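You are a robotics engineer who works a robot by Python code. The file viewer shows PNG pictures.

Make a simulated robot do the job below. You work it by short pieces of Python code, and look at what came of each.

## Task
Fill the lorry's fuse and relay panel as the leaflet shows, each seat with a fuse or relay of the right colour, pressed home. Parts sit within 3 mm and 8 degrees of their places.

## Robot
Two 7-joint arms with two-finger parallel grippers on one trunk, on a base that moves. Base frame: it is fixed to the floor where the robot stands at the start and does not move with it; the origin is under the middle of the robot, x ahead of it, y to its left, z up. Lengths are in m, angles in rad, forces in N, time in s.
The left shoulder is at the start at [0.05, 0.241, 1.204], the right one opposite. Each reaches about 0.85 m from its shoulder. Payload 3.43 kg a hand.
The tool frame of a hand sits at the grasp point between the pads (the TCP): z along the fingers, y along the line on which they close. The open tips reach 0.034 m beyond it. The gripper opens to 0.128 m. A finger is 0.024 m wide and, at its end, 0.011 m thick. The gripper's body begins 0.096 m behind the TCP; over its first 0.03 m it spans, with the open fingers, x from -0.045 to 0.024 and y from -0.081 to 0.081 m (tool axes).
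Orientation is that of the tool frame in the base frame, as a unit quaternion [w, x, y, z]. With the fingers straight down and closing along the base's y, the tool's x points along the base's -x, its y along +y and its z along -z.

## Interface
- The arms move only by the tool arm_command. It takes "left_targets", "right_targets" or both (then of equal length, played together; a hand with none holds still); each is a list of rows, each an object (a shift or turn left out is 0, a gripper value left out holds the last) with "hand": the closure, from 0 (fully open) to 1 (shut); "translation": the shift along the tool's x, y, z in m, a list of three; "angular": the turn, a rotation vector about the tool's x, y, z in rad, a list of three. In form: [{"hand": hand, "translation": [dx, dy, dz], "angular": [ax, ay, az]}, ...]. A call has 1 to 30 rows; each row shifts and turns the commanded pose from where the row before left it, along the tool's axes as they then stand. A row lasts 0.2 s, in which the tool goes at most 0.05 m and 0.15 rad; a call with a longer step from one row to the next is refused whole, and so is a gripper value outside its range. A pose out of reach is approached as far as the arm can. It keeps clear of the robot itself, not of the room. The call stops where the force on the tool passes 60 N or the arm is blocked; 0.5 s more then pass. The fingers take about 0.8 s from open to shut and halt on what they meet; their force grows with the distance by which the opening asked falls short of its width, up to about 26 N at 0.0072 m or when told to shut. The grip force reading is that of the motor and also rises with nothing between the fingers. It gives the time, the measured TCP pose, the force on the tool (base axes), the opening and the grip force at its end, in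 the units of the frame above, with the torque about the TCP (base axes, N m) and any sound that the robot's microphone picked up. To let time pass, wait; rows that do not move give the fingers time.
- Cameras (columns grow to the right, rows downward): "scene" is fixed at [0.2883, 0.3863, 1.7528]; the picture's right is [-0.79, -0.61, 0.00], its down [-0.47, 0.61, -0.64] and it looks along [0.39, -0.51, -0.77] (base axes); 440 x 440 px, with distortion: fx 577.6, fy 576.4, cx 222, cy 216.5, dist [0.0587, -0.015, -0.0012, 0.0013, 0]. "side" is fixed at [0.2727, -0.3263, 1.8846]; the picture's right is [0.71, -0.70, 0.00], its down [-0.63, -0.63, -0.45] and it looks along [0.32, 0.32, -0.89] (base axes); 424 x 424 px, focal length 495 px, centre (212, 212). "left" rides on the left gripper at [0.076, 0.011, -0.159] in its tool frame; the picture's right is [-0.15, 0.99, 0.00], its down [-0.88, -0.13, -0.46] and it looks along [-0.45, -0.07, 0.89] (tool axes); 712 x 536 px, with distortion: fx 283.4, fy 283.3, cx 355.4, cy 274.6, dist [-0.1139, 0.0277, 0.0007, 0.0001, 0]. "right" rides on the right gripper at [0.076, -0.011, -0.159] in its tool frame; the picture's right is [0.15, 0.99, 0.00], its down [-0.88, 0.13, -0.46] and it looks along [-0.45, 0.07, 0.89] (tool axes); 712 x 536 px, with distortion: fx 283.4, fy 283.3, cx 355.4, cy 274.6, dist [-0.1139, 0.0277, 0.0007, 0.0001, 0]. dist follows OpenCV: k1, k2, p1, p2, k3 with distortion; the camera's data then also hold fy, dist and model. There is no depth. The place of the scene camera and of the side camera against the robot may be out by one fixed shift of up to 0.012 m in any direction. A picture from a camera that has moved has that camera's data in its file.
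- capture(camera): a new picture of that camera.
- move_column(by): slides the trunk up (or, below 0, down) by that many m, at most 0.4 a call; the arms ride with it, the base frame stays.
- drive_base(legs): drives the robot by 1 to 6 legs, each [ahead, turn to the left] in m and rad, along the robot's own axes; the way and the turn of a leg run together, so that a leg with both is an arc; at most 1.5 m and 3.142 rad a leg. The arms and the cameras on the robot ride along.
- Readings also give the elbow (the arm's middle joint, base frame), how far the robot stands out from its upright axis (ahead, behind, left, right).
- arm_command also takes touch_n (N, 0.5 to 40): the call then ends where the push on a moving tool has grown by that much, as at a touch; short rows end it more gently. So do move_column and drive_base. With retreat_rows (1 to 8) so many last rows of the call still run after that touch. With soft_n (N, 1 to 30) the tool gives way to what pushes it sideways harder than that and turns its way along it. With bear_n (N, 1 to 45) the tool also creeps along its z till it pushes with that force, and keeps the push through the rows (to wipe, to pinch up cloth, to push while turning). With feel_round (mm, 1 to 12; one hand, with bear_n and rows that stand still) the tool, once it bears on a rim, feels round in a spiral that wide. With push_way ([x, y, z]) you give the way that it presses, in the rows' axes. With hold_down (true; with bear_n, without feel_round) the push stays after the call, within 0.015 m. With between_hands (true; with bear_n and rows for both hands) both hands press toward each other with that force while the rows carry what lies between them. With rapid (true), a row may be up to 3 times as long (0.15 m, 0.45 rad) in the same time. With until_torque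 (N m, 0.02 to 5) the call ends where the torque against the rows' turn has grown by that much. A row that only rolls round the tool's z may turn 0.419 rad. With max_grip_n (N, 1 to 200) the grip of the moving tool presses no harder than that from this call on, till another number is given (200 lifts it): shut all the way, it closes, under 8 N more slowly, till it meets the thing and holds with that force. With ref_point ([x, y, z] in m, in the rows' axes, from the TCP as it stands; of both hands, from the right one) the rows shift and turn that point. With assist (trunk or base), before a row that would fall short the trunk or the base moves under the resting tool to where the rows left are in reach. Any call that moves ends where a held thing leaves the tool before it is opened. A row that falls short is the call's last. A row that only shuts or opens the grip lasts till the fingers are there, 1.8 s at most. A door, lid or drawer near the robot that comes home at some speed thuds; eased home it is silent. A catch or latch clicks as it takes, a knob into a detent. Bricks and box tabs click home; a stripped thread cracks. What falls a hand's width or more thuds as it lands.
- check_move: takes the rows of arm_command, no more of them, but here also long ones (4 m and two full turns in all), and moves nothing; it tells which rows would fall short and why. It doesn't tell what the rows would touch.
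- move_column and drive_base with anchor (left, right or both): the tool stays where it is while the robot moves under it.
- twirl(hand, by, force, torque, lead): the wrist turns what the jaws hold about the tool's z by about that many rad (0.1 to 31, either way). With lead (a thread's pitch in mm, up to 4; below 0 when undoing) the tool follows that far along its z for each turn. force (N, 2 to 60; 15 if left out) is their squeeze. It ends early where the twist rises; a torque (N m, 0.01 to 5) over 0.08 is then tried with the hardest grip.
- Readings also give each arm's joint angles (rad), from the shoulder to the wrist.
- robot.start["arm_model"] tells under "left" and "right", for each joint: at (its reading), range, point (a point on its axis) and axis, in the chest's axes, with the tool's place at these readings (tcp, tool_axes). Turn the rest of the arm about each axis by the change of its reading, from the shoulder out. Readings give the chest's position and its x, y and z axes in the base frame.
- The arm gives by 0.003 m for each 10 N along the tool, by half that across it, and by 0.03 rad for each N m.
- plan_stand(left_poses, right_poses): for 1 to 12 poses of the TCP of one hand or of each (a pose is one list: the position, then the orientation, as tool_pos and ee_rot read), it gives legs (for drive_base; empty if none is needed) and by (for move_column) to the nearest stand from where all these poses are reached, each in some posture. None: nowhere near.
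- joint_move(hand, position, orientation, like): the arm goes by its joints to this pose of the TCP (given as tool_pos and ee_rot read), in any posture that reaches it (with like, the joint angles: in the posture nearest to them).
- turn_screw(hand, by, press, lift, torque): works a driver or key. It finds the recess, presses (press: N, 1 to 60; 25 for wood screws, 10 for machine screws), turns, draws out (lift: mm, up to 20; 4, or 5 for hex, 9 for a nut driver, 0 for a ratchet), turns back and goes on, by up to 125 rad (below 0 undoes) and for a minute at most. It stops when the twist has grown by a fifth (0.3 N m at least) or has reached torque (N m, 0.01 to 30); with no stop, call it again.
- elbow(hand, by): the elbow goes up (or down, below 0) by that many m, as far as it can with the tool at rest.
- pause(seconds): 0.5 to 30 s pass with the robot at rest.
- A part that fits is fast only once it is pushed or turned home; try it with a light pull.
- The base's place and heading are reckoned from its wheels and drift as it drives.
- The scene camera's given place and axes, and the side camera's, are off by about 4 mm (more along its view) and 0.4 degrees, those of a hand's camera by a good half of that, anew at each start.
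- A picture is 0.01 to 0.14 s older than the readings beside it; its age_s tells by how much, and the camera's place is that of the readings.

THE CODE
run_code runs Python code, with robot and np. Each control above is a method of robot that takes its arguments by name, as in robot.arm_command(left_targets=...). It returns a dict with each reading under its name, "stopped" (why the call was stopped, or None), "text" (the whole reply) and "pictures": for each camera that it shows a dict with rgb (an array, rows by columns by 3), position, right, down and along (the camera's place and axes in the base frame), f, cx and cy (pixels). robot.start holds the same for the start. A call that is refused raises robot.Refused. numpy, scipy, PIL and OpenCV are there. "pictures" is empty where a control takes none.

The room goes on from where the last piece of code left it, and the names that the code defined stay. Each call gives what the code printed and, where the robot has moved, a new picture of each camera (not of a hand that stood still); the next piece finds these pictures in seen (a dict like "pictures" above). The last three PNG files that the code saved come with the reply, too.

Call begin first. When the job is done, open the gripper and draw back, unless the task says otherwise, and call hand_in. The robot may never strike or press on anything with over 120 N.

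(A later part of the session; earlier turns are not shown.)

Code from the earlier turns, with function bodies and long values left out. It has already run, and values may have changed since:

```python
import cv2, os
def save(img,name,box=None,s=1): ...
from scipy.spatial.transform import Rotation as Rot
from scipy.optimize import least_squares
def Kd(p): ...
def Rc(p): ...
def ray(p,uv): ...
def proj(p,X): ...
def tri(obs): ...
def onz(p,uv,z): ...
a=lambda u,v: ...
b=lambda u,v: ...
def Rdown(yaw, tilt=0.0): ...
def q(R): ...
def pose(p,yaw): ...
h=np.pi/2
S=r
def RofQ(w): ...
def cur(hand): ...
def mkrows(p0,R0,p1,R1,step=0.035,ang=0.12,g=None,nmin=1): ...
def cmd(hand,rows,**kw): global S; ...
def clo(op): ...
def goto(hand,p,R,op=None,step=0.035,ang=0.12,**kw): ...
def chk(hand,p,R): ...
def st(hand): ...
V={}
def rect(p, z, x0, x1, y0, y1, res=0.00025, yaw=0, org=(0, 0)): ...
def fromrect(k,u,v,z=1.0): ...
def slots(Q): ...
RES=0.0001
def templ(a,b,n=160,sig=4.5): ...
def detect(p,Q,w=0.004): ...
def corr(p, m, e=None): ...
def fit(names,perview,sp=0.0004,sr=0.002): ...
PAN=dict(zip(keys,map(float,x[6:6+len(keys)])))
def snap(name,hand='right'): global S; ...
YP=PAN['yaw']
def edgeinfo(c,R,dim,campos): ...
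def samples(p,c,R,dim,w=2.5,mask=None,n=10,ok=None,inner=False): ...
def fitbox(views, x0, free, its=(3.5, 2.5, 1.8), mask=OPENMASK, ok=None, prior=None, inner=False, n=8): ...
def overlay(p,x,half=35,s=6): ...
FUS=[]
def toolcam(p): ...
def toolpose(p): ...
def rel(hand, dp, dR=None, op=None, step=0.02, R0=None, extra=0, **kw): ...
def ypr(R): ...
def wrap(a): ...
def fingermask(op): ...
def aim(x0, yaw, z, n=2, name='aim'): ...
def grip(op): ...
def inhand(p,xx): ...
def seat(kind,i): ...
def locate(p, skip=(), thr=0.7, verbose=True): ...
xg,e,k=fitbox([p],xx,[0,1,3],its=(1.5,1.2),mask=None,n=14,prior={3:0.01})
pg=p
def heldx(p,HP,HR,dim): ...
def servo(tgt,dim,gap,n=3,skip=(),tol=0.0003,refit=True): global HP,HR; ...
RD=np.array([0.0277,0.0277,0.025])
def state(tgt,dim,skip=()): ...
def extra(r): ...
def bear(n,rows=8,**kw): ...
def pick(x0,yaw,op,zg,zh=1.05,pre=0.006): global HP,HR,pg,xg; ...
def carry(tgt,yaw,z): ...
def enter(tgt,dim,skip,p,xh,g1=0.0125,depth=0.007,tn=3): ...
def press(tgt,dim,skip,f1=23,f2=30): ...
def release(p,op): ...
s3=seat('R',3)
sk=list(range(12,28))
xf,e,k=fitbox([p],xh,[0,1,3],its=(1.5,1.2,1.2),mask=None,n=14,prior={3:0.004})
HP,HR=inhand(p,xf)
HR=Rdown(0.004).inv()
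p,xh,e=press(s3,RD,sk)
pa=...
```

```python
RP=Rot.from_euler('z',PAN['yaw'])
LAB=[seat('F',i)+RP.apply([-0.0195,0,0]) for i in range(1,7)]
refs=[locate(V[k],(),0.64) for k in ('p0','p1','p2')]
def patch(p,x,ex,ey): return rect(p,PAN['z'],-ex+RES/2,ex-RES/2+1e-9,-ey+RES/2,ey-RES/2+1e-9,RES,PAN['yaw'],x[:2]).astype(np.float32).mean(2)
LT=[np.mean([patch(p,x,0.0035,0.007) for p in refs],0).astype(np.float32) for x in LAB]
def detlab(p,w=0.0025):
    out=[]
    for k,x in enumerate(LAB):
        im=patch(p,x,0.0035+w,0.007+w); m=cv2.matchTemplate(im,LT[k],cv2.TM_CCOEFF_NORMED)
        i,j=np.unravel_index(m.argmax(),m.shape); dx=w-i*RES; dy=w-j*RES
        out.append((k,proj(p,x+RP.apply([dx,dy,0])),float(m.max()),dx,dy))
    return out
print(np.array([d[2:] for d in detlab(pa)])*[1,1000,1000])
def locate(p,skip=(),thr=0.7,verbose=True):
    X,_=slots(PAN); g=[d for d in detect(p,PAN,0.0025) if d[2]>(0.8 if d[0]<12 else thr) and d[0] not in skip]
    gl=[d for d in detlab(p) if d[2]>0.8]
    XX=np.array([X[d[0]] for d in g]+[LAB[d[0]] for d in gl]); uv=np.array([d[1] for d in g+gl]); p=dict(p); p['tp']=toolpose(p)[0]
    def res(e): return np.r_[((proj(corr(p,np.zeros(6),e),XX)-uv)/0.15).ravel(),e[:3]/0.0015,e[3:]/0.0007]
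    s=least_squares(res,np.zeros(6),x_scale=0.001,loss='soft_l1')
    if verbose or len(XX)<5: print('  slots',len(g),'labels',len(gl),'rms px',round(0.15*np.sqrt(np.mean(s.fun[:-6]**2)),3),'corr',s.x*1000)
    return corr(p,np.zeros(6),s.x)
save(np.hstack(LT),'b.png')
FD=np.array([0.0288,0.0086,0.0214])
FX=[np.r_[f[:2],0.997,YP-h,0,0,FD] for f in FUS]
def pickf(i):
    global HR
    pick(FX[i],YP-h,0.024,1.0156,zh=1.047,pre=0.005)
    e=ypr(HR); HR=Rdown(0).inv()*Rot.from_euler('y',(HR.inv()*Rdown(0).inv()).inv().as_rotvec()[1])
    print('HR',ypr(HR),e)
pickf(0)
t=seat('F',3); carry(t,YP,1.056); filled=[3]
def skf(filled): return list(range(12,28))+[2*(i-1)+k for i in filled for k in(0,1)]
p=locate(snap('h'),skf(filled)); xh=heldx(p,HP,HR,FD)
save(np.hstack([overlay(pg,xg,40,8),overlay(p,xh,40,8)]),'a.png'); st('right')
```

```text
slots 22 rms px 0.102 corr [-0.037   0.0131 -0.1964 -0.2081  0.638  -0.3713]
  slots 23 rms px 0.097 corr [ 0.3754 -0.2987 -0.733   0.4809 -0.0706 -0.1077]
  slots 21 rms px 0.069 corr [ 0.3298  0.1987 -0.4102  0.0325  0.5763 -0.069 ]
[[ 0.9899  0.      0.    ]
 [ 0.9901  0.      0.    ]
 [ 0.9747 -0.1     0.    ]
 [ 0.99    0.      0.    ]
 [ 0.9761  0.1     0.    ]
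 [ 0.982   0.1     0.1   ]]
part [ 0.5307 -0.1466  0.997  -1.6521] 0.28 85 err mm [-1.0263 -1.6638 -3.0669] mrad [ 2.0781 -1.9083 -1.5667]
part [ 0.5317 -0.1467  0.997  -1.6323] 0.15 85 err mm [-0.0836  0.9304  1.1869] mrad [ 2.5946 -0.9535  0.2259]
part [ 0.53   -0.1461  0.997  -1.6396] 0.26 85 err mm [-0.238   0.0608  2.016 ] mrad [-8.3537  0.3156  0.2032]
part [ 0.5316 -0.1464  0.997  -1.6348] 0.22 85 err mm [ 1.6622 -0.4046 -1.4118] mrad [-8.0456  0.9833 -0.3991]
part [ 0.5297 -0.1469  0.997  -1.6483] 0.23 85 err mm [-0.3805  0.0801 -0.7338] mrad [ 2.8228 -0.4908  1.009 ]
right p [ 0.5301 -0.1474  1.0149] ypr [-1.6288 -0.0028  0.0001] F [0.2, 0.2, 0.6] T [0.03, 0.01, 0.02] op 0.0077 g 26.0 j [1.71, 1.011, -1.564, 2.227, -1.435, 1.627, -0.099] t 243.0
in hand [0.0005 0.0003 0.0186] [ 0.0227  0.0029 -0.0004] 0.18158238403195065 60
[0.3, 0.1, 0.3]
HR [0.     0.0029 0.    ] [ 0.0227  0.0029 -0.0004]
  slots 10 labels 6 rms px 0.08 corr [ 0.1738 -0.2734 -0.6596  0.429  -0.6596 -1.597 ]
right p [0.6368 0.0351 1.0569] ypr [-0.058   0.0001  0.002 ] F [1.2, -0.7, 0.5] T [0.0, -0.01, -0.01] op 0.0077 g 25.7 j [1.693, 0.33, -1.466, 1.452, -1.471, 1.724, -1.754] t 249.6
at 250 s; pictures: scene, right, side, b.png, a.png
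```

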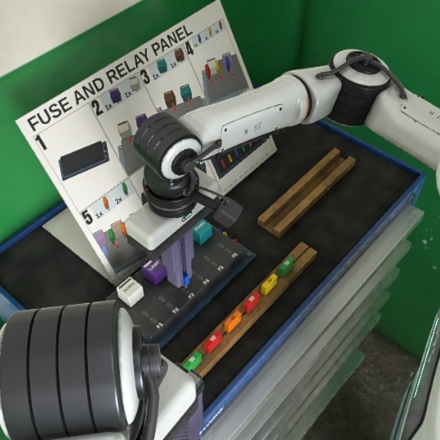

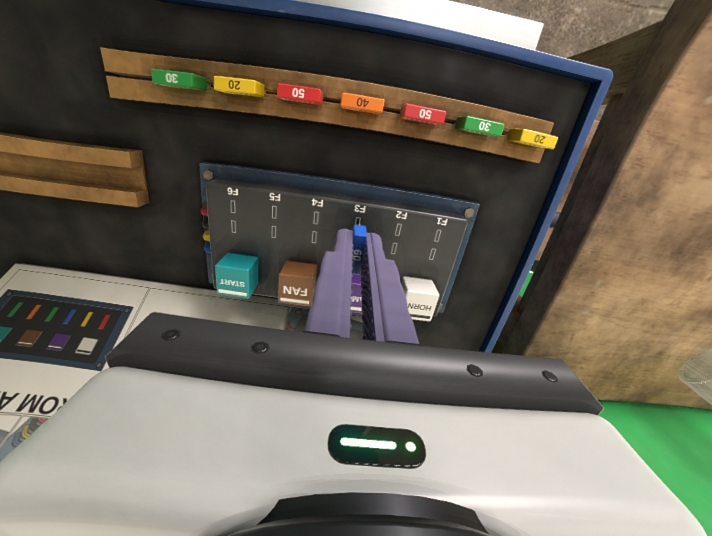

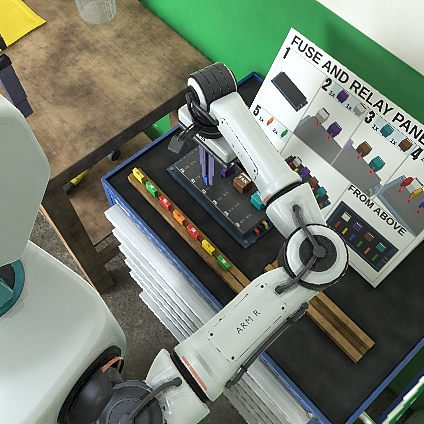

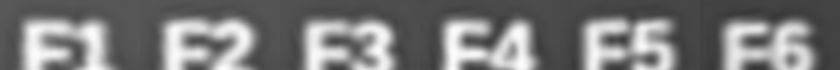

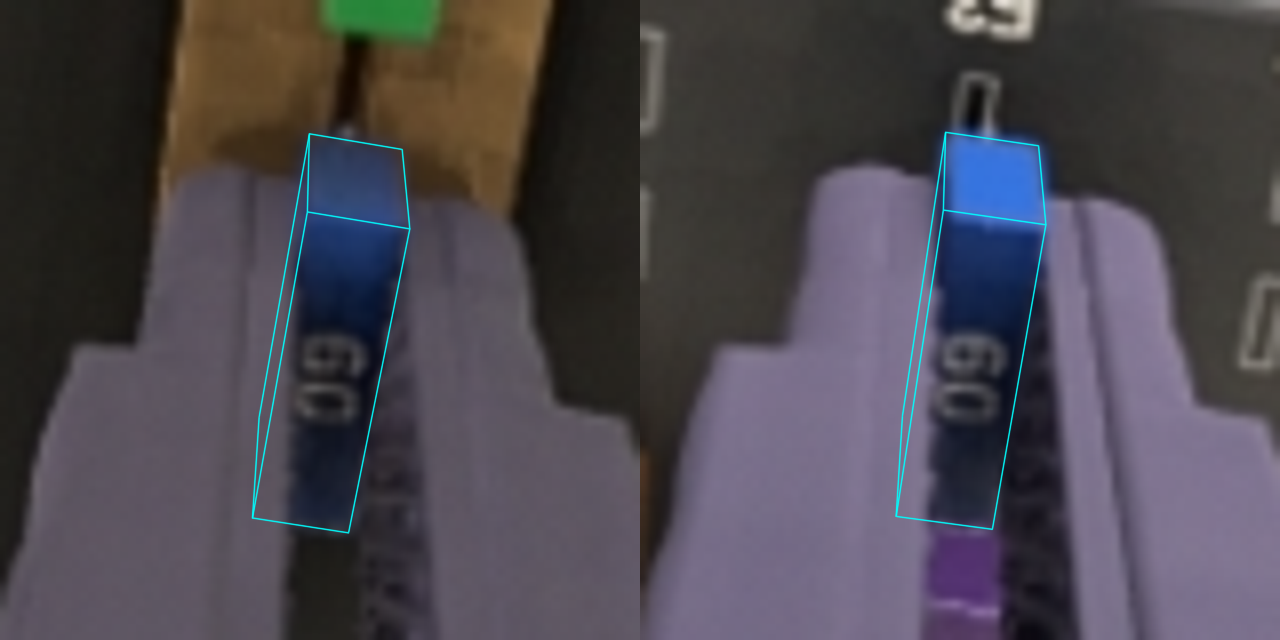

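```python
_fitbox=fitbox
OKF=lambda u: not(u[1]<-0.05 and u[0]>-0.49)
def refit(p,xh): return _fitbox([p],xh,[0,1],its=(1.3,1.2),mask=None,n=14,prior={0:0.0007,1:0.0003},ok=OKF)
def servo(tgt,dim,gap,n=2,skip=(),tol=0.0006):
    for it in range(n+1):
        p=locate(snap('h'),skip,0.64); tp,tR=toolpose(p)
        xh=heldx(p,HP,HR,dim); xf,e,k=refit(p,xh); print('  refit mm',(xf-xh)[:2]*1000,round(e,2),k); xh=xf
        R=Rot.from_euler('ZYX',xh[3:6]); bot=xh[:3]+R.apply([0,0,-dim[2]-0.005])
        dR=Rot.from_euler('z',YP)*R.inv(); want=tgt+[0,0,gap-0.005]
        d=want-(tp+dR.apply(bot-tp))
        print('err mm',(want-bot)*1000,'mrad',dR.as_rotvec()*1000)
        if it==n or (np.abs((want-bot)[:2]).max()<tol and abs(d[2])<0.0012 and dR.magnitude()<0.008): break
        rel('right',d,dR,R0=tR,step=0.008)
    return p,xh
def state(tgt,dim,skip=()):
    p=locate(snap('h'),skip,0.64,False); xh=heldx(p,HP,HR,dim); xf,e,k=refit(p,xh)
    R=Rot.from_euler('ZYX',xf[3:6]); bot=xf[:3]+R.apply([0,0,-dim[2]])
    print('bottom - seat mm',(bot-tgt)*1000,'refit',(xf-xh)[:2]*1000,'ang',round(wrap(xf[3]-YP),4),xf[4:6],'F',S.get('right_mean force'),'T',S['right_ft_torque'])
    return p,xf,bot-tgt
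sk=skf(filled)
p,xh=servo(t,FD,0.017,skip=sk); a1=overlay(p,xh,40,8)
p,xh,e=enter(t,FD,sk,p,xh,g1=0.0145,depth=0.009)
save(np.hstack([a1,overlay(p,xh,40,8)]),'a.png'); st('right')
```

```text
slots 10 labels 6 rms px 0.073 corr [ 0.0419 -0.1749 -0.5235  0.359  -0.5986 -1.4841]
  refit mm [-0.2165  0.1376] 0.14 49
err mm [ 0.7575 -0.7889 -8.0854] mrad [-4.1396 -2.8349 -0.6065]
  slots 10 labels 6 rms px 0.055 corr [-0.1086 -0.0459 -0.0642 -0.228   0.2832 -0.644 ]
  refit mm [-0.2321  0.1072] 0.11 49
err mm [0.1588 0.0003 0.628 ] mrad [ 3.6182  0.9364 -0.1083]
bottom - seat mm [-0.9836 -0.7553 14.3073] refit [-0.3853  0.0745] ang -0.0002 [-0.0025 -0.0043] F [0.18, 0.12, 0.17] T [0.01, -0.01, -0.01]
bottom - seat mm [ 0.6592  0.5927 14.3075] refit [-0.2421  0.1218] ang 0.0001 [-0.0023 -0.0037] F [-0.04, 0.32, 0.04] T [-0.03, 0.0, 0.02]
STOPPED: stopped in row 9 (right hand): the force on the tool changed by as much as was asked; the commanded pose now lies on the row's line, as far along as the tool got
[-0.6, -0.3, 0.5]
bottom - seat mm [0.6078 0.1762 8.7508] refit [-0.0755  0.1386] ang 0.0001 [-0.0016 -0.0035] F [-0.17, -0.19, -0.16] T [0.01, 0.0, -0.02]
right p [0.638  0.0344 1.0407] ypr [-0.056  -0.0081 -0.0038] F [0.3, 0.7, -0.2] T [0.01, 0.0, -0.02] op 0.0077 g 26.2 j [1.669, 0.332, -1.484, 1.463, -1.496, 1.702, -1.751] t 256.4
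at 256 s; pictures: scene, right, side, a.png
```

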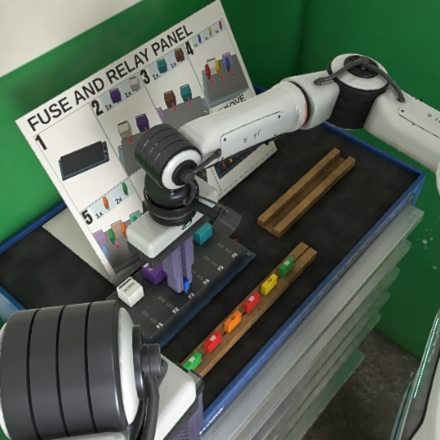

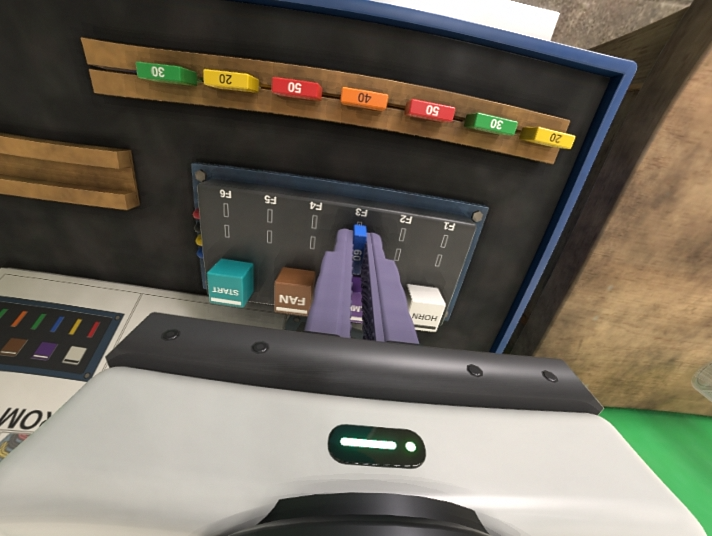

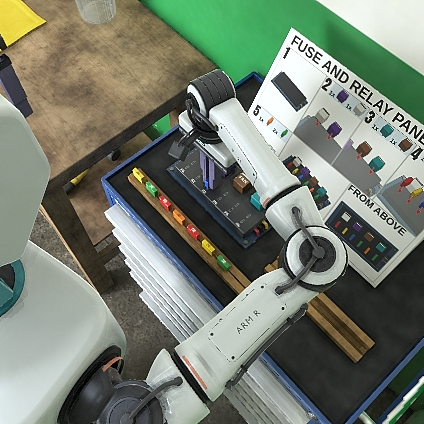

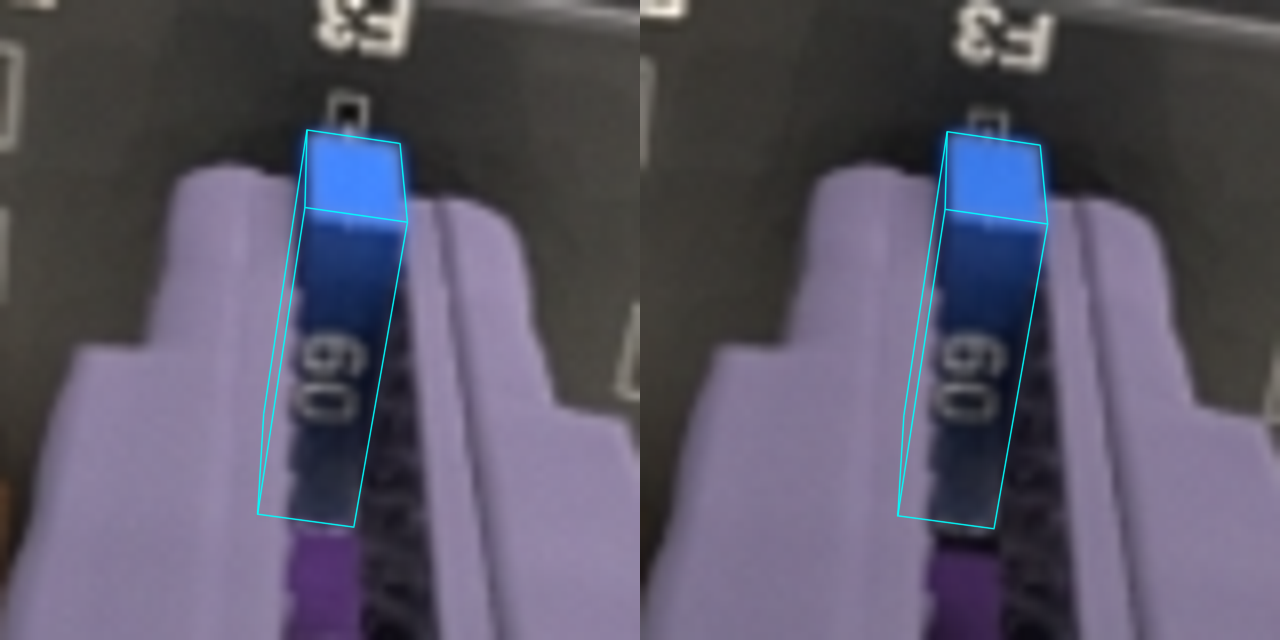

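```python
p,xh,e=press(t,FD,sk,18,26)
if e[2]<0.002:
    release(p,0.017)
    pa=locate(snap('c0'),sk,0.64)
    save(overlay(pa,np.r_[t+[0,0,0.0217],YP,0,0,FD],45,8),'a.png')
```

```text
>> heard: snap
bear 18 [0.6366, 0.0345, 1.0312] [-0.67, -1.74, 12.11] [0.7, -2.1, 19.2] [-0.1, 0.14, 0.01] 258.6
bottom - seat mm [ 0.4697  0.2202 -1.4577] refit [-0.0254  0.1488] ang -0.0006 [-0.0069 -0.0015] F [-0.49, -2.18, 19.06] T [-0.08, 0.12, -0.02]
bear 26 [0.6365, 0.0345, 1.0312] [-0.44, -2.72, 24.85] [-1.3, -2.8, 26.8] [-0.11, 0.18, 0.01] 260.9
bottom - seat mm [ 0.4969  0.2324 -1.5567] refit [-0.0004  0.1477] ang -0.0008 [-0.0083 -0.0007] F [-0.65, -3.09, 25.86] T [-0.13, 0.13, -0.02]
bear 3 [0.6368, 0.0346, 1.0312] [-0.59, -0.72, 6.29] [0.9, -0.1, 3.4] [0.01, 0.08, -0.01] 263.1
right p [0.6379 0.0336 1.029 ] ypr [-0.056  -0.0042 -0.0059] F [-1.1, -0.4, 1.2] T [-0.02, -0.01, -0.01] op 0.0167 g 0.0 j [1.648, 0.335, -1.494, 1.473, -1.513, 1.682, -1.747] t 263.9
  slots 9 labels 6 rms px 0.076 corr [-0.3451  0.0846 -0.622   0.0826 -1.2797  0.2594]
at 266 s; pictures: scene, right, side, a.png
```

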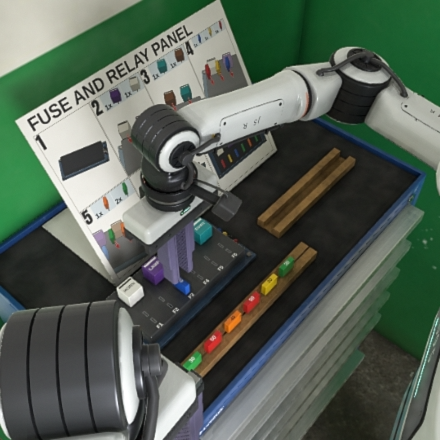

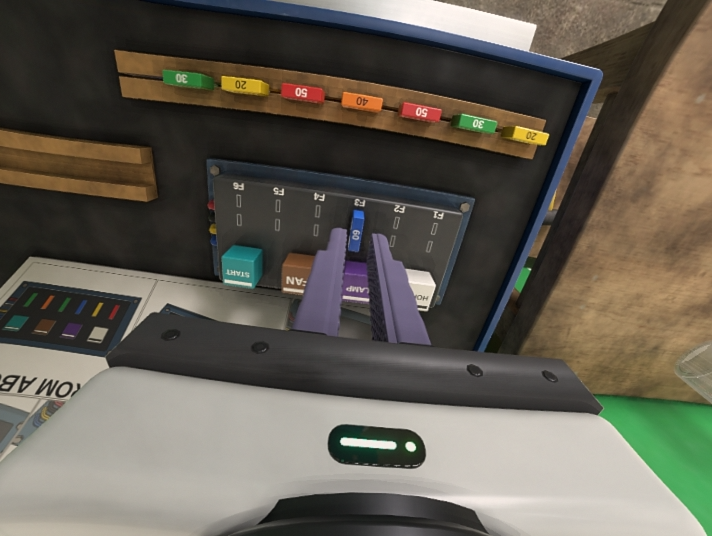

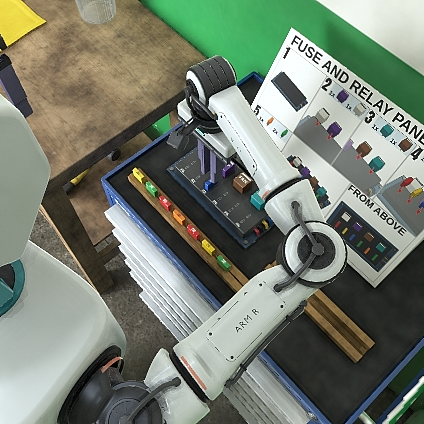

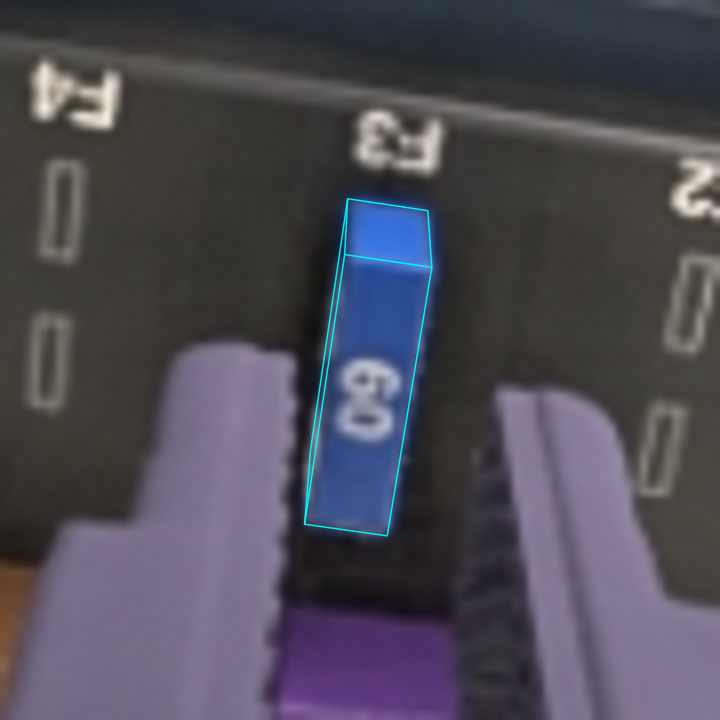

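```python
def dofuse(i,n):
    global p,xh,e,t,sk,pa
    pickf(i); HP[2]-=0.001
    t=seat('F',n); carry(t,YP,1.051); sk=skf(filled+[n])
    p,xh=servo(t,FD,0.017,skip=sk); ims=[overlay(p,xh,36,6)]
    p,xh,e=enter(t,FD,sk,p,xh,g1=0.015,depth=0.009); ims.append(overlay(p,xh,36,6))
    if e[2]<0.0112:
        p,xh,e=press(t,FD,sk,18,26)
        if e[2]<0.002:
            release(p,0.017); filled.append(n)
            pa=locate(snap('c0'),sk,0.64); ims.append(overlay(pa,np.r_[t+[0,0,0.0217],YP,0,0,FD],36,6))
    save(np.hstack(ims),'a.png'); print('filled',filled)
dofuse(2,2)
```

```text
part [ 0.5357 -0.0588  0.997  -1.638 ] 0.2 85 err mm [-1.1384 -0.971   0.0519] mrad [ 2.9878 -0.2507 -0.412 ]
part [ 0.5354 -0.0576  0.997  -1.6318] 0.19 85 err mm [-0.5004  1.1282  1.155 ] mrad [ 4.2963 -0.935  -1.7389]
part [ 0.5365 -0.0576  0.997  -1.6241] 0.1 85 err mm [ 0.8836 -0.6847 -0.2955] mrad [ 3.4919  1.0011 -0.3995]
part [ 0.5361 -0.0592  0.997  -1.6248] 0.15 85 err mm [ 0.6968  0.1331 -0.606 ] mrad [2.3176 1.2158 1.1899]
part [ 0.536  -0.059   0.997  -1.6247] 0.17 85 err mm [-0.838  -0.6371  0.4743] mrad [-2.1576 -4.4385  0.1725]
right p [ 0.5362 -0.0575  1.015 ] ypr [-1.6302  0.004  -0.0072] F [0.0, -0.1, -0.1] T [-0.01, 0.0, -0.03] op 0.0077 g 26.1 j [1.721, 0.695, -1.564, 2.072, -1.414, 1.602, 0.061] t 278.0
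in hand [-0.0008 -0.0007  0.0182] [ 0.0647 -0.0016 -0.0047] 0.2900700111656971 74
[-1.0, -0.9, 0.1]
HR [ 0.     -0.0018  0.    ] [ 0.0647 -0.0016 -0.0047]
  slots 8 labels 6 rms px 0.078 corr [ 0.4341  0.1917 -2.281   0.1522  0.7508 -0.6594]
  refit mm [-0.2504  0.9304] 0.09 52
err mm [-1.416   0.3259 -2.4104] mrad [-0.1958 -2.3147  2.1547]
  slots 8 labels 6 rms px 0.074 corr [ 0.2578  0.0936 -0.4703 -0.4759  0.309  -1.1813]
  refit mm [-0.2985  0.9274] 0.07 52
err mm [-1.1222 -0.1674 -0.9403] mrad [-1.1513 -1.6372 -6.3016]
  slots 7 labels 6 rms px 0.053 corr [ 0.4766  0.1721 -2.1418 -0.2517  0.9837 -1.4446]
  refit mm [-0.2842  0.9273] 0.09 52
err mm [-0.4404  0.4859  0.1591] mrad [7.6479 4.8386 3.1134]
bottom - seat mm [-0.2576  0.4666 15.725 ] refit [-0.3068  0.9238] ang -0.0028 [-0.0044 -0.0077] F [0.11, 0.37, 0.16] T [0.0, -0.03, -0.02]
STOPPED: stopped in row 7 (right hand): the force on the tool changed by as much as was asked; the commanded pose now lies on the row's line, as far along as the tool got
[0.3, -0.2, -0.8]
bottom - seat mm [-0.2238  0.0956 10.0578] refit [-0.2711  0.9364] ang -0.0033 [-0.0047 -0.0094] F [0.48, -1.06, -0.07] T [-0.11, -0.05, 0.02]
  >> heard: snap
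bear 18 [0.6384, 0.0676, 1.0312] [0.52, -4.02, 11.99] [0.0, -4.3, 19.5] [-0.25, 0.03, 0.03] 292.6
bottom - seat mm [-0.4429  0.073   0.1583] refit [-0.2094  0.9336] ang -0.0037 [-0.0063 -0.0062] F [0.29, -5.49, 19.04] T [-0.2, 0.06, -0.01]
bear 26 [0.6383, 0.0676, 1.0311] [0.37, -5.69, 24.77] [0.4, -4.3, 25.9] [-0.24, 0.1, 0.01] 294.9
bottom - seat mm [-0.4089  0.0922  0.0286] refit [-0.195   0.9273] ang -0.0041 [-0.0077 -0.0053] F [0.63, -5.81, 26.1] T [-0.25, 0.04, -0.01]
bear 3 [0.6385, 0.0677, 1.0312] [0.21, -3.3, 6.69] [0.8, -3.8, 3.5] [-0.13, -0.01, 0.03] 297.1
right p [0.6384 0.0677 1.0314] ypr [-0.06   -0.0002 -0.006 ] F [0.7, -0.5, 0.4] T [0.02, -0.04, 0.0] op 0.0167 g 0.1 j [1.656, 0.218, -1.477, 1.351, -1.513, 1.705, -1.749] t 298.2
  slots 7 labels 6 rms px 0.096 corr [ 0.4131  0.0071 -0.9348 -0.5947  0.4346 -0.0532]
filled [3, 2]
at 300 s; pictures: scene, right, side, a.png
```

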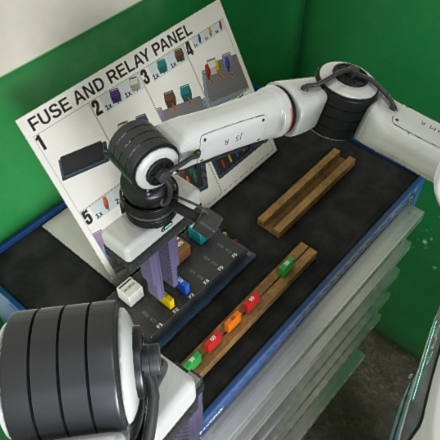

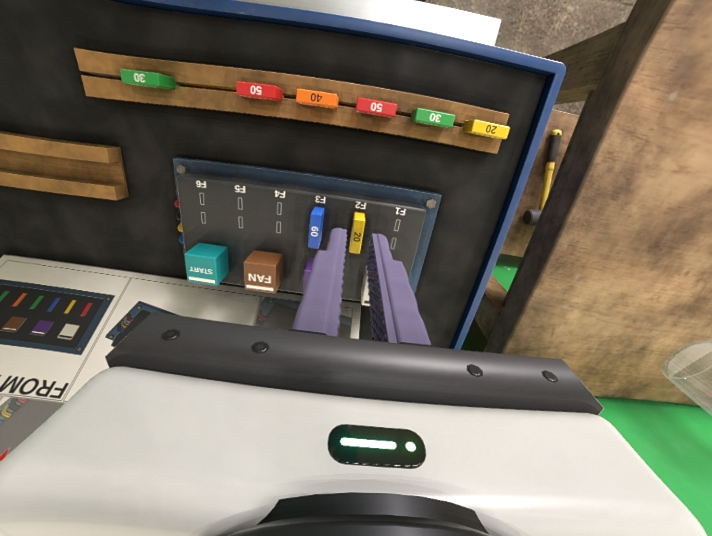

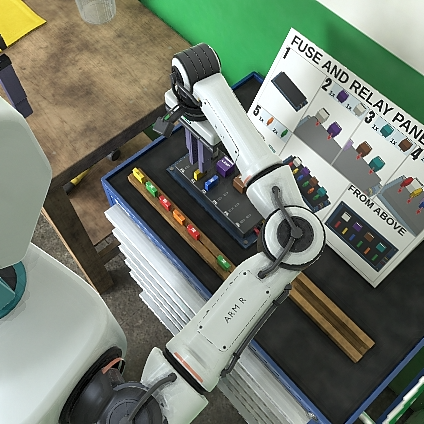

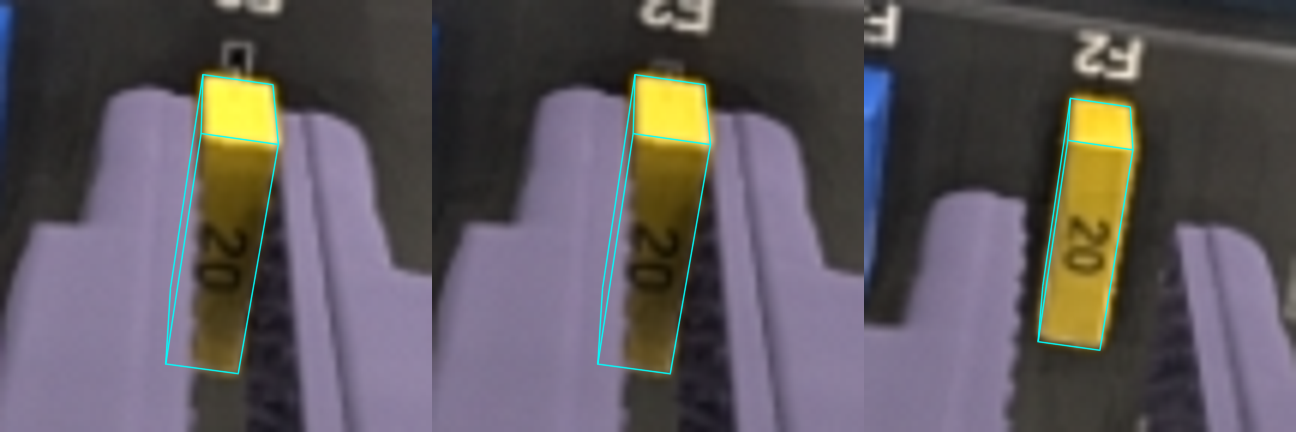

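```python
_pickf=pickf
def pickf(i):
    _pickf(i); HP[1]=0.0003
dofuse(3,1)
```

```text
part [ 0.5386 -0.0143  0.997  -1.6254] 0.1 85 err mm [-0.2251 -1.0105 -0.42  ] mrad [ 1.4751 -1.9887  1.062 ]
part [ 0.5375 -0.0141  0.997  -1.6428] 0.24 85 err mm [-0.8048  0.6841  1.5463] mrad [ 1.9428 -2.4101  2.9103]
part [ 0.5383 -0.0153  0.997  -1.6286] 0.18 85 err mm [-0.2541 -0.7371 -0.2533] mrad [ 1.99   -2.9178 -4.9307]
part [ 0.5389 -0.0154  0.997  -1.5963] 0.31 85 err mm [-0.016  -0.0105 -1.4389] mrad [ 1.7181 -1.8619 -8.421 ]
part [ 0.5387 -0.0134  0.997  -1.6223] 0.19 85 err mm [0.8782 0.5855 0.695 ] mrad [-4.628   5.7474  1.3591]
right p [ 0.5371 -0.0163  1.015 ] ypr [-1.6302  0.003   0.0056] F [-0.1, 0.5, 0.3] T [0.02, -0.04, -0.01] op 0.0078 g 25.7 j [1.688, 0.55, -1.531, 1.984, -1.443, 1.62, 0.124] t 311.9
in hand [0.0008 0.0011 0.0181] [-0.0839 -0.0045  0.0058] 0.12402974148767777 83
[-0.5, 0.6, 0.4]
HR [ 0.     -0.0047  0.    ] [-0.0839 -0.0045  0.0058]
  slots 6 labels 6 rms px 0.05 corr [ 0.2276  0.1259 -0.0654 -0.2796  0.6415 -0.2326]
  refit mm [-0.2676 -0.0703] 0.14 52
err mm [ 0.7475  0.7611 -4.6006] mrad [ 1.5232  4.4734 -4.041 ]
  slots 6 labels 6 rms px 0.066 corr [ 0.4145  0.0006 -1.2416  1.3522  0.7076 -0.235 ]
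  refit mm [-0.2359 -0.0478] 0.11 52
err mm [-0.68   -0.2172  0.4072] mrad [-5.3266 -2.737   4.8173]
  slots 6 labels 6 rms px 0.069 corr [ 0.1237  0.4321 -0.1746 -0.2924  0.7329 -0.0026]
  refit mm [-0.2176 -0.0696] 0.12 52
err mm [0.0457 0.4732 0.3808] mrad [ 1.9827  4.0459 -3.5744]
bottom - seat mm [ 0.0529 -0.2749 15.0645] refit [-0.0722 -0.067 ] ang 0.0031 [-0.0041 -0.0035] F [0.04, 0.27, -0.27] T [0.03, -0.03, 0.03]
STOPPED: stopped in row 7 (right hand): the force on the tool changed by as much as was asked; the commanded pose now lies on the row's line, as far along as the tool got
[0.2, -0.3, 0.3]
bottom - seat mm [-0.6492  0.1059 10.2199] refit [-0.109  -0.0433] ang 0.0027 [-0.0038 -0.0031] F [0.34, -0.93, 0.37] T [-0.08, -0.04, -0.01]
  >> heard: snap
bear 18 [0.6407, 0.1011, 1.0316] [1.88, -2.98, 12.21] [1.3, -3.2, 19.5] [-0.14, 0.0, -0.06] 326.7
bottom - seat mm [-0.5913  0.1465  0.6239] refit [0.0138 0.014 ] ang 0.0022 [-0.009  -0.0005] F [1.83, -3.54, 19.08] T [-0.15, 0.05, -0.03]
bear 26 [0.6407, 0.101, 1.0315] [2.03, -3.92, 24.84] [1.7, -3.5, 25.7] [-0.15, 0.08, -0.02] 329.0
bottom - seat mm [-0.6133  0.2202  0.6749] refit [0.032  0.0364] ang 0.0022 [-0.01    0.0012] F [1.67, -3.93, 26.06] T [-0.15, 0.08, -0.04]
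bear 3 [0.641, 0.1012, 1.0315] [1.62, -1.72, 6.37] [1.4, -2.5, 3.8] [-0.09, -0.01, -0.03] 331.1
right p [0.6409 0.1012 1.0317] ypr [-0.054   0.0019 -0.0021] F [0.1, -0.6, 0.3] T [-0.01, -0.02, 0.04] op 0.0163 g 0.0 j [1.648, 0.106, -1.463, 1.216, -1.539, 1.709, -1.777] t 332.3
  slots 6 labels 6 rms px 0.06 corr [-0.9198  0.0124  0.314   0.4346  0.0989  0.3385]
filled [3, 2, 1]
at 334 s; pictures: scene, right, side, a.png
```

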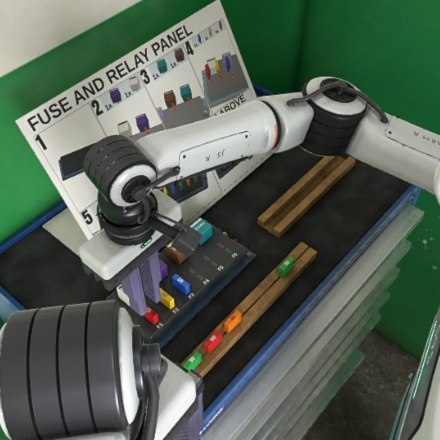

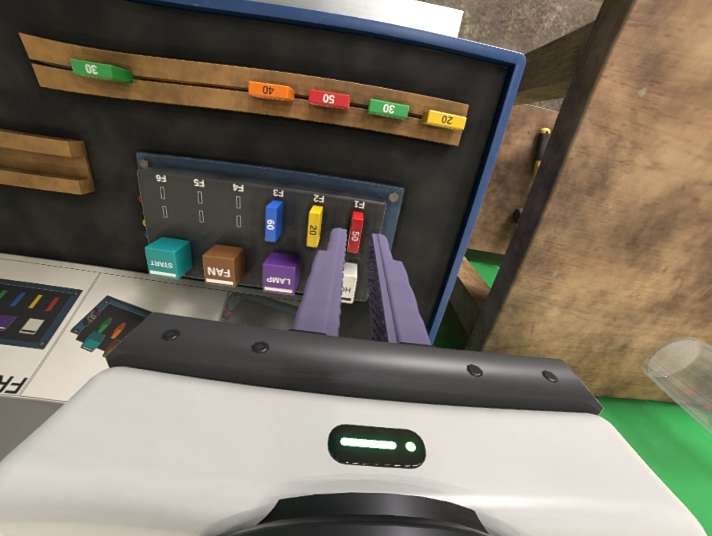

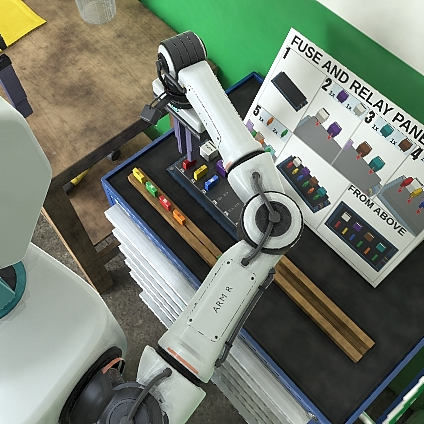

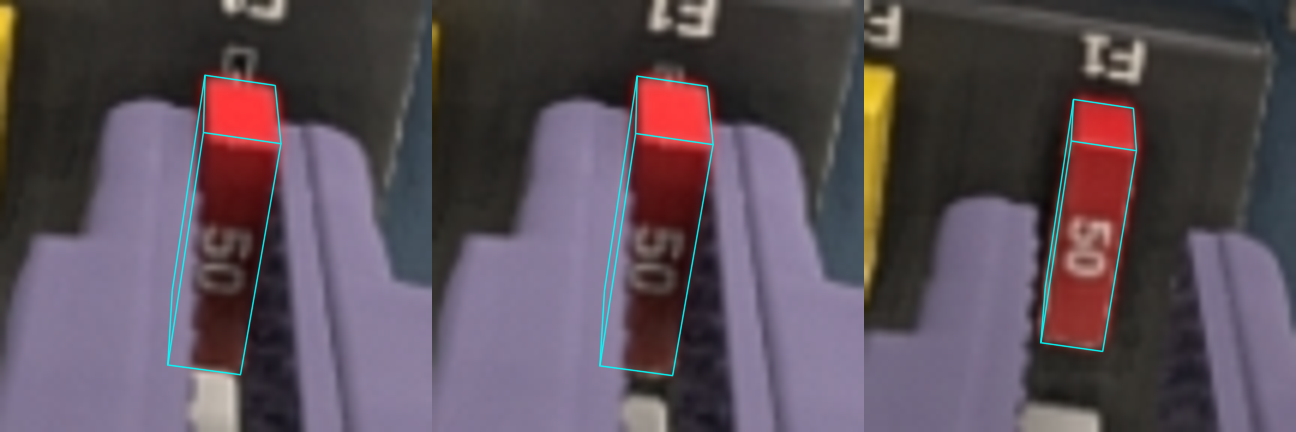

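```python
dofuse(4,5)
```

```text
part [ 0.5409  0.0291  0.997  -1.6277] 0.19 85 err mm [-0.691  -2.1319 -0.95  ] mrad [ 1.7021 -0.0545  2.3993]
part [ 0.5411  0.0295  0.997  -1.6245] 0.11 85 err mm [-0.5815  0.2475  0.134 ] mrad [-4.2332 -4.6216  0.2213]
part [ 0.5412  0.029   0.997  -1.6292] 0.19 85 err mm [-0.5481  0.0662  0.6165] mrad [ 2.1737 -0.4701 -7.7629]
part [ 0.5412  0.03    0.997  -1.5968] 0.2 84 err mm [ 1.0787  0.5837 -0.0665] mrad [ 3.254  -0.5423 -7.8637]
part [ 0.5407  0.0291  0.997  -1.6188] 0.31 85 err mm [ 0.3855  0.0639 -0.5932] mrad [-3.4137  5.1339  0.9831]
right p [0.5403 0.0285 1.0157] ypr [-1.6273  0.0044  0.0069] F [0.7, 0.3, 0.9] T [0.02, 0.03, -0.02] op 0.0076 g 25.8 j [1.738, 0.403, -1.585, 1.859, -1.415, 1.573, 0.138] t 346.2
in hand [0.0001 0.0004 0.0187] [-0.0223 -0.0046  0.007 ] 0.20142571666224615 83
[-0.2, -0.6, 0.8]
HR [ 0.     -0.0046  0.    ] [-0.0223 -0.0046  0.007 ]
  slots 3 labels 6 rms px 0.062 corr [ 0.5634  0.1366 -1.6746 -0.255   0.7308 -0.0413]
  refit mm [-0.0821 -0.037 ] 0.19 52
err mm [ 1.6235 -0.2791 -2.5939] mrad [-4.1037  0.7484 -1.4763]
  slots 4 labels 6 rms px 0.072 corr [ 0.1481 -0.0223 -2.2162 -0.0521 -0.5274 -0.4431]
  refit mm [-0.1    -0.0204] 0.19 52
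err mm [-0.4868  0.7177 -0.2542] mrad [-5.6743  1.5171 -1.6788]
  slots 3 labels 6 rms px 0.055 corr [ 0.0166 -0.0056 -1.1763  0.0896  0.5267 -0.9094]
  refit mm [-0.1508 -0.0109] 0.2 52
err mm [ 0.2162 -0.0639  0.6584] mrad [ 6.3057  1.9733 -2.0411]
bottom - seat mm [-0.1645  0.0351 15.2337] refit [-0.1237  0.0078] ang 0.0021 [-0.0006 -0.0062] F [0.18, -0.02, 0.19] T [0.0, 0.02, -0.03]
STOPPED: stopped in row 8 (right hand): the force on the tool changed by as much as was asked; the commanded pose now lies on the row's line, as far along as the tool got
[-1.2, 1.1, -0.4]
bottom - seat mm [ 0.466   0.0477 11.0597] refit [-0.1391  0.0193] ang 0.002 [ 0.0011 -0.0044] F [-1.6, 2.06, -0.31] T [0.09, 0.01, 0.0]
  >> heard: snap
bear 18 [0.6324, -0.0344, 1.0317] [-2.52, 0.46, 11.3] [-2.1, -0.9, 19.3] [-0.05, 0.17, -0.02] 360.9
bottom - seat mm [0.0428 0.1256 0.1251] refit [0.0329 0.0797] ang 0.0003 [-0.0052 -0.0024] F [-2.74, -0.64, 18.59] T [-0.02, 0.15, 0.0]
bear 26 [0.6324, -0.0345, 1.0316] [-3.7, -0.75, 24.86] [-4.0, -0.9, 26.3] [-0.02, 0.24, -0.05] 363.2
bottom - seat mm [-0.0232  0.1097  0.1651] refit [0.0065 0.0678] ang 0.0008 [-0.0047 -0.0004] F [-4.21, -0.37, 25.67] T [-0.01, 0.23, -0.05]
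bear 3 [0.6327, -0.0343, 1.0317] [-3.37, 0.38, 6.23] [-3.6, 0.4, 2.9] [0.01, 0.1, -0.05] 365.3
right p [ 0.6327 -0.0344  1.0319] ypr [-0.056   0.0039 -0.0041] F [1.0, -0.2, -0.1] T [0.02, -0.01, 0.0] op 0.0169 g 0.2 j [1.672, 0.545, -1.501, 1.644, -1.471, 1.693, -1.782] t 366.6
  slots 3 labels 6 rms px 0.06 corr [ 0.4004  0.1306 -0.6152 -0.2049 -0.2395  0.2003]
filled [3, 2, 1, 5]
at 368 s; pictures: scene, right, side, a.png
```

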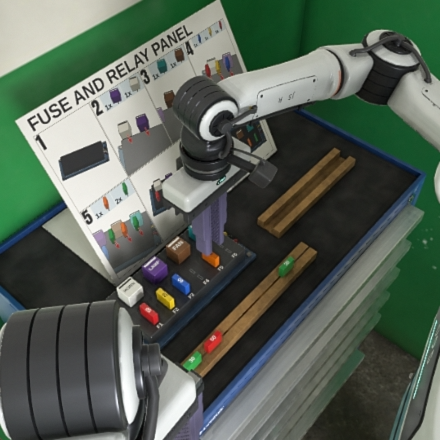

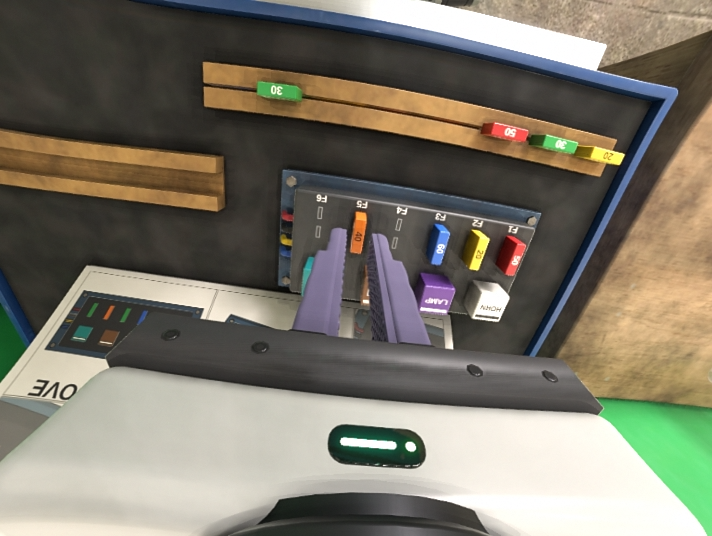

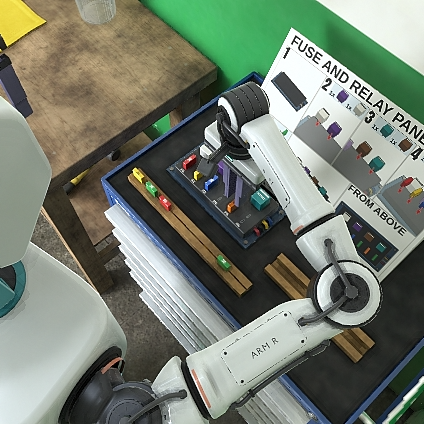

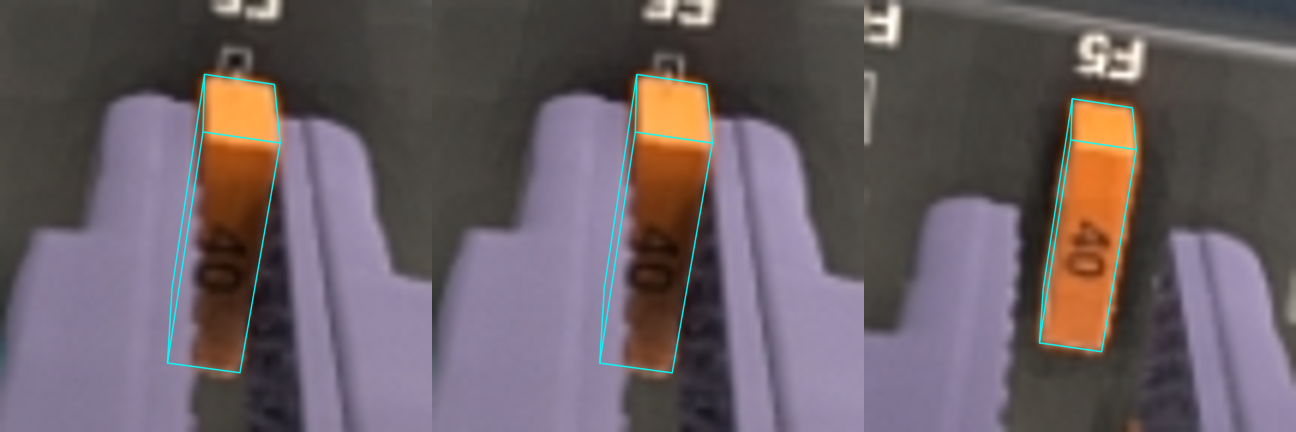

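```python
dofuse(1,4)
```

```text
part [ 0.5329 -0.1012  0.997  -1.6284] 0.27 85 err mm [-0.4085 -0.6553  0.6545] mrad [-3.5184 -0.5729 -5.3225]
part [ 0.5332 -0.1017  0.997  -1.6239] 0.22 85 err mm [-0.3356 -0.721   0.2986] mrad [ 3.6882 -0.402   1.2702]
part [ 0.5324 -0.1023  0.997  -1.6252] 0.2 85 err mm [-0.2029  0.6088 -0.2406] mrad [ 4.3178 -1.9157  1.4161]
part [ 0.5338 -0.103   0.997  -1.6198] 0.22 85 err mm [1.259  0.2678 0.2531] mrad [ 4.3223 -0.9854  2.9297]
part [ 0.5331 -0.1024  0.997  -1.6115] 0.27 85 err mm [ 0.4433 -0.4162 -0.4037] mrad [-4.1809  0.7564  2.0923]
right p [ 0.5324 -0.1025  1.0156] ypr [-1.6302  0.0027 -0.0029] F [0.7, -0.4, 0.1] T [0.01, 0.03, -0.01] op 0.0076 g 26.0 j [1.742, 0.852, -1.581, 2.162, -1.41, 1.602, -0.003] t 380.3
in hand [-0.0001  0.0006  0.0188] [-0.0519 -0.0042  0.0008] 0.22463786466131724 69
[-0.4, 0.3, -0.8]
HR [ 0.     -0.0042  0.    ] [-0.0519 -0.0042  0.0008]
  slots 2 labels 6 rms px 0.072 corr [ 0.0142  0.2572 -1.233  -1.0316 -0.2983  0.0871]
  refit mm [-0.2006 -0.1144] 0.23 50
err mm [ 0.2304  1.1556 -2.7403] mrad [-0.4743  6.0852  0.7479]
  slots 2 labels 6 rms px 0.054 corr [-0.3398  0.0336 -0.4495  0.1707 -0.4134 -0.4513]
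  refit mm [-0.0959 -0.0892] 0.12 50
err mm [ 0.0406 -0.3521  0.1517] mrad [ 6.3861 -1.6677  0.6629]
bottom - seat mm [ 0.4412 -0.1185 14.529 ] refit [-0.0655 -0.0768] ang -0.0008 [ 0.0011 -0.0057] F [-0.24, 0.06, -0.2] T [-0.02, 0.0, 0.01]
STOPPED: stopped in row 7 (right hand): the force on the tool changed by as much as was asked; the commanded pose now lies on the row's line, as far along as the tool got
[-0.8, -0.8, -0.4]
bottom - seat mm [ 0.1284  0.019  11.341 ] refit [ 0.0905 -0.0743] ang 0.0001 [ 0.0037 -0.004 ] F [-0.75, 0.4, -0.4] T [0.07, 0.05, -0.01]
filled [3, 2, 1, 5]
at 392 s; pictures: scene, right, side, a.png
```

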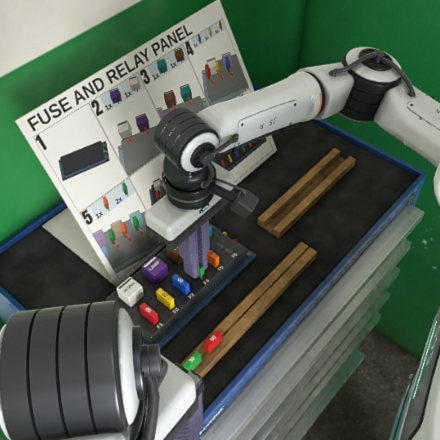

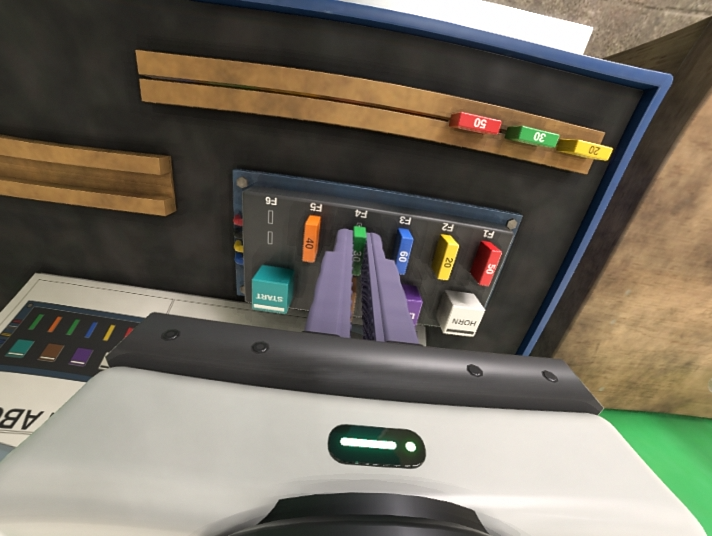

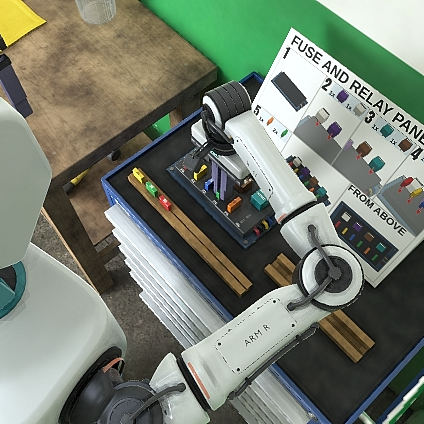

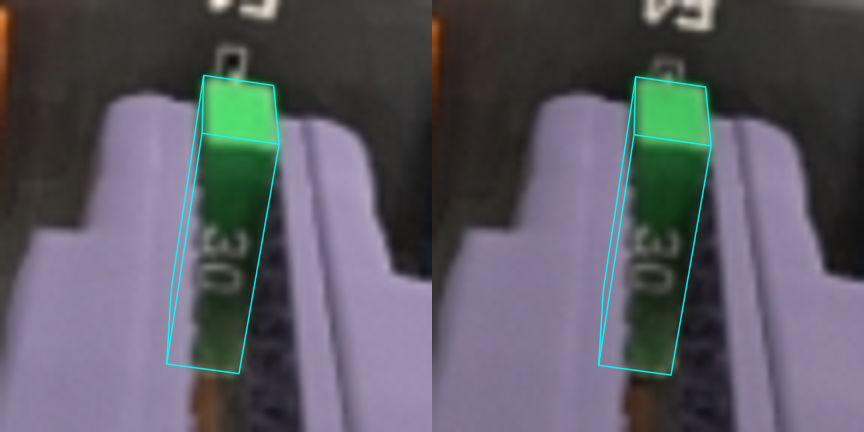

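```python
def finish(n):
    global p,xh,e,pa
    bear(8,6); p,xh,e=state(t,FD,sk)
    if e[2]<0.0102:
        p,xh,e=press(t,FD,sk,18,26)
        if e[2]<0.002:
            release(p,0.017); filled.append(n)
            pa=locate(snap('c0'),sk,0.64); save(overlay(pa,np.r_[t+[0,0,0.0217],YP,0,0,FD],45,7),'a.png')
    print(filled)
finish(4)
```

```text
bear 8 [0.6342, 0.0003, 1.0398] [-2.74, 0.82, 4.53] [-4.5, -0.5, 6.2] [0.02, 0.16, -0.01] 393.3
bottom - seat mm [ 0.0514 -0.0017  6.8874] refit [ 0.1803 -0.0785] ang -0.0 [ 0.0051 -0.0008] F [-3.16, 0.09, 6.24] T [-0.01, 0.16, -0.02]
  >> heard: snap
bear 18 [0.6342, -0.001, 1.0318] [-2.85, -0.38, 14.64] [-1.2, 0.0, 18.2] [0.01, 0.07, -0.01] 396.0
bottom - seat mm [-0.1359  0.0207  0.677 ] refit [ 0.1186 -0.0579] ang -0.0012 [-0.0017  0.0022] F [-1.39, -0.41, 18.4] T [-0.01, 0.09, 0.01]
bear 26 [0.6341, -0.001, 1.0317] [-2.11, -1.63, 24.9] [-1.5, -1.6, 26.5] [-0.11, 0.18, 0.01] 398.3
bottom - seat mm [-0.1876 -0.0284  0.6911] refit [ 0.1249 -0.0703] ang -0.0012 [-0.0046  0.0042] F [-2.15, -1.63, 25.62] T [-0.04, 0.11, 0.01]
bear 3 [0.6345, -0.0009, 1.0318] [-3.19, 0.46, 6.33] [-2.8, 0.9, 4.0] [0.03, 0.09, -0.03] 400.4
right p [ 0.6344 -0.001   1.032 ] ypr [-0.056   0.0039 -0.0021] F [0.2, 0.3, 1.2] T [0.02, -0.06, 0.08] op 0.0167 g 0.1 j [1.658, 0.44, -1.475, 1.56, -1.487, 1.707, -1.759] t 401.6
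  slots 2 labels 6 rms px 0.043 corr [ 0.5514  0.2595 -2.6049 -0.8844  0.0057 -0.0067]
[3, 2, 1, 5, 4]
at 403 s; pictures: scene, right, side, a.png
```

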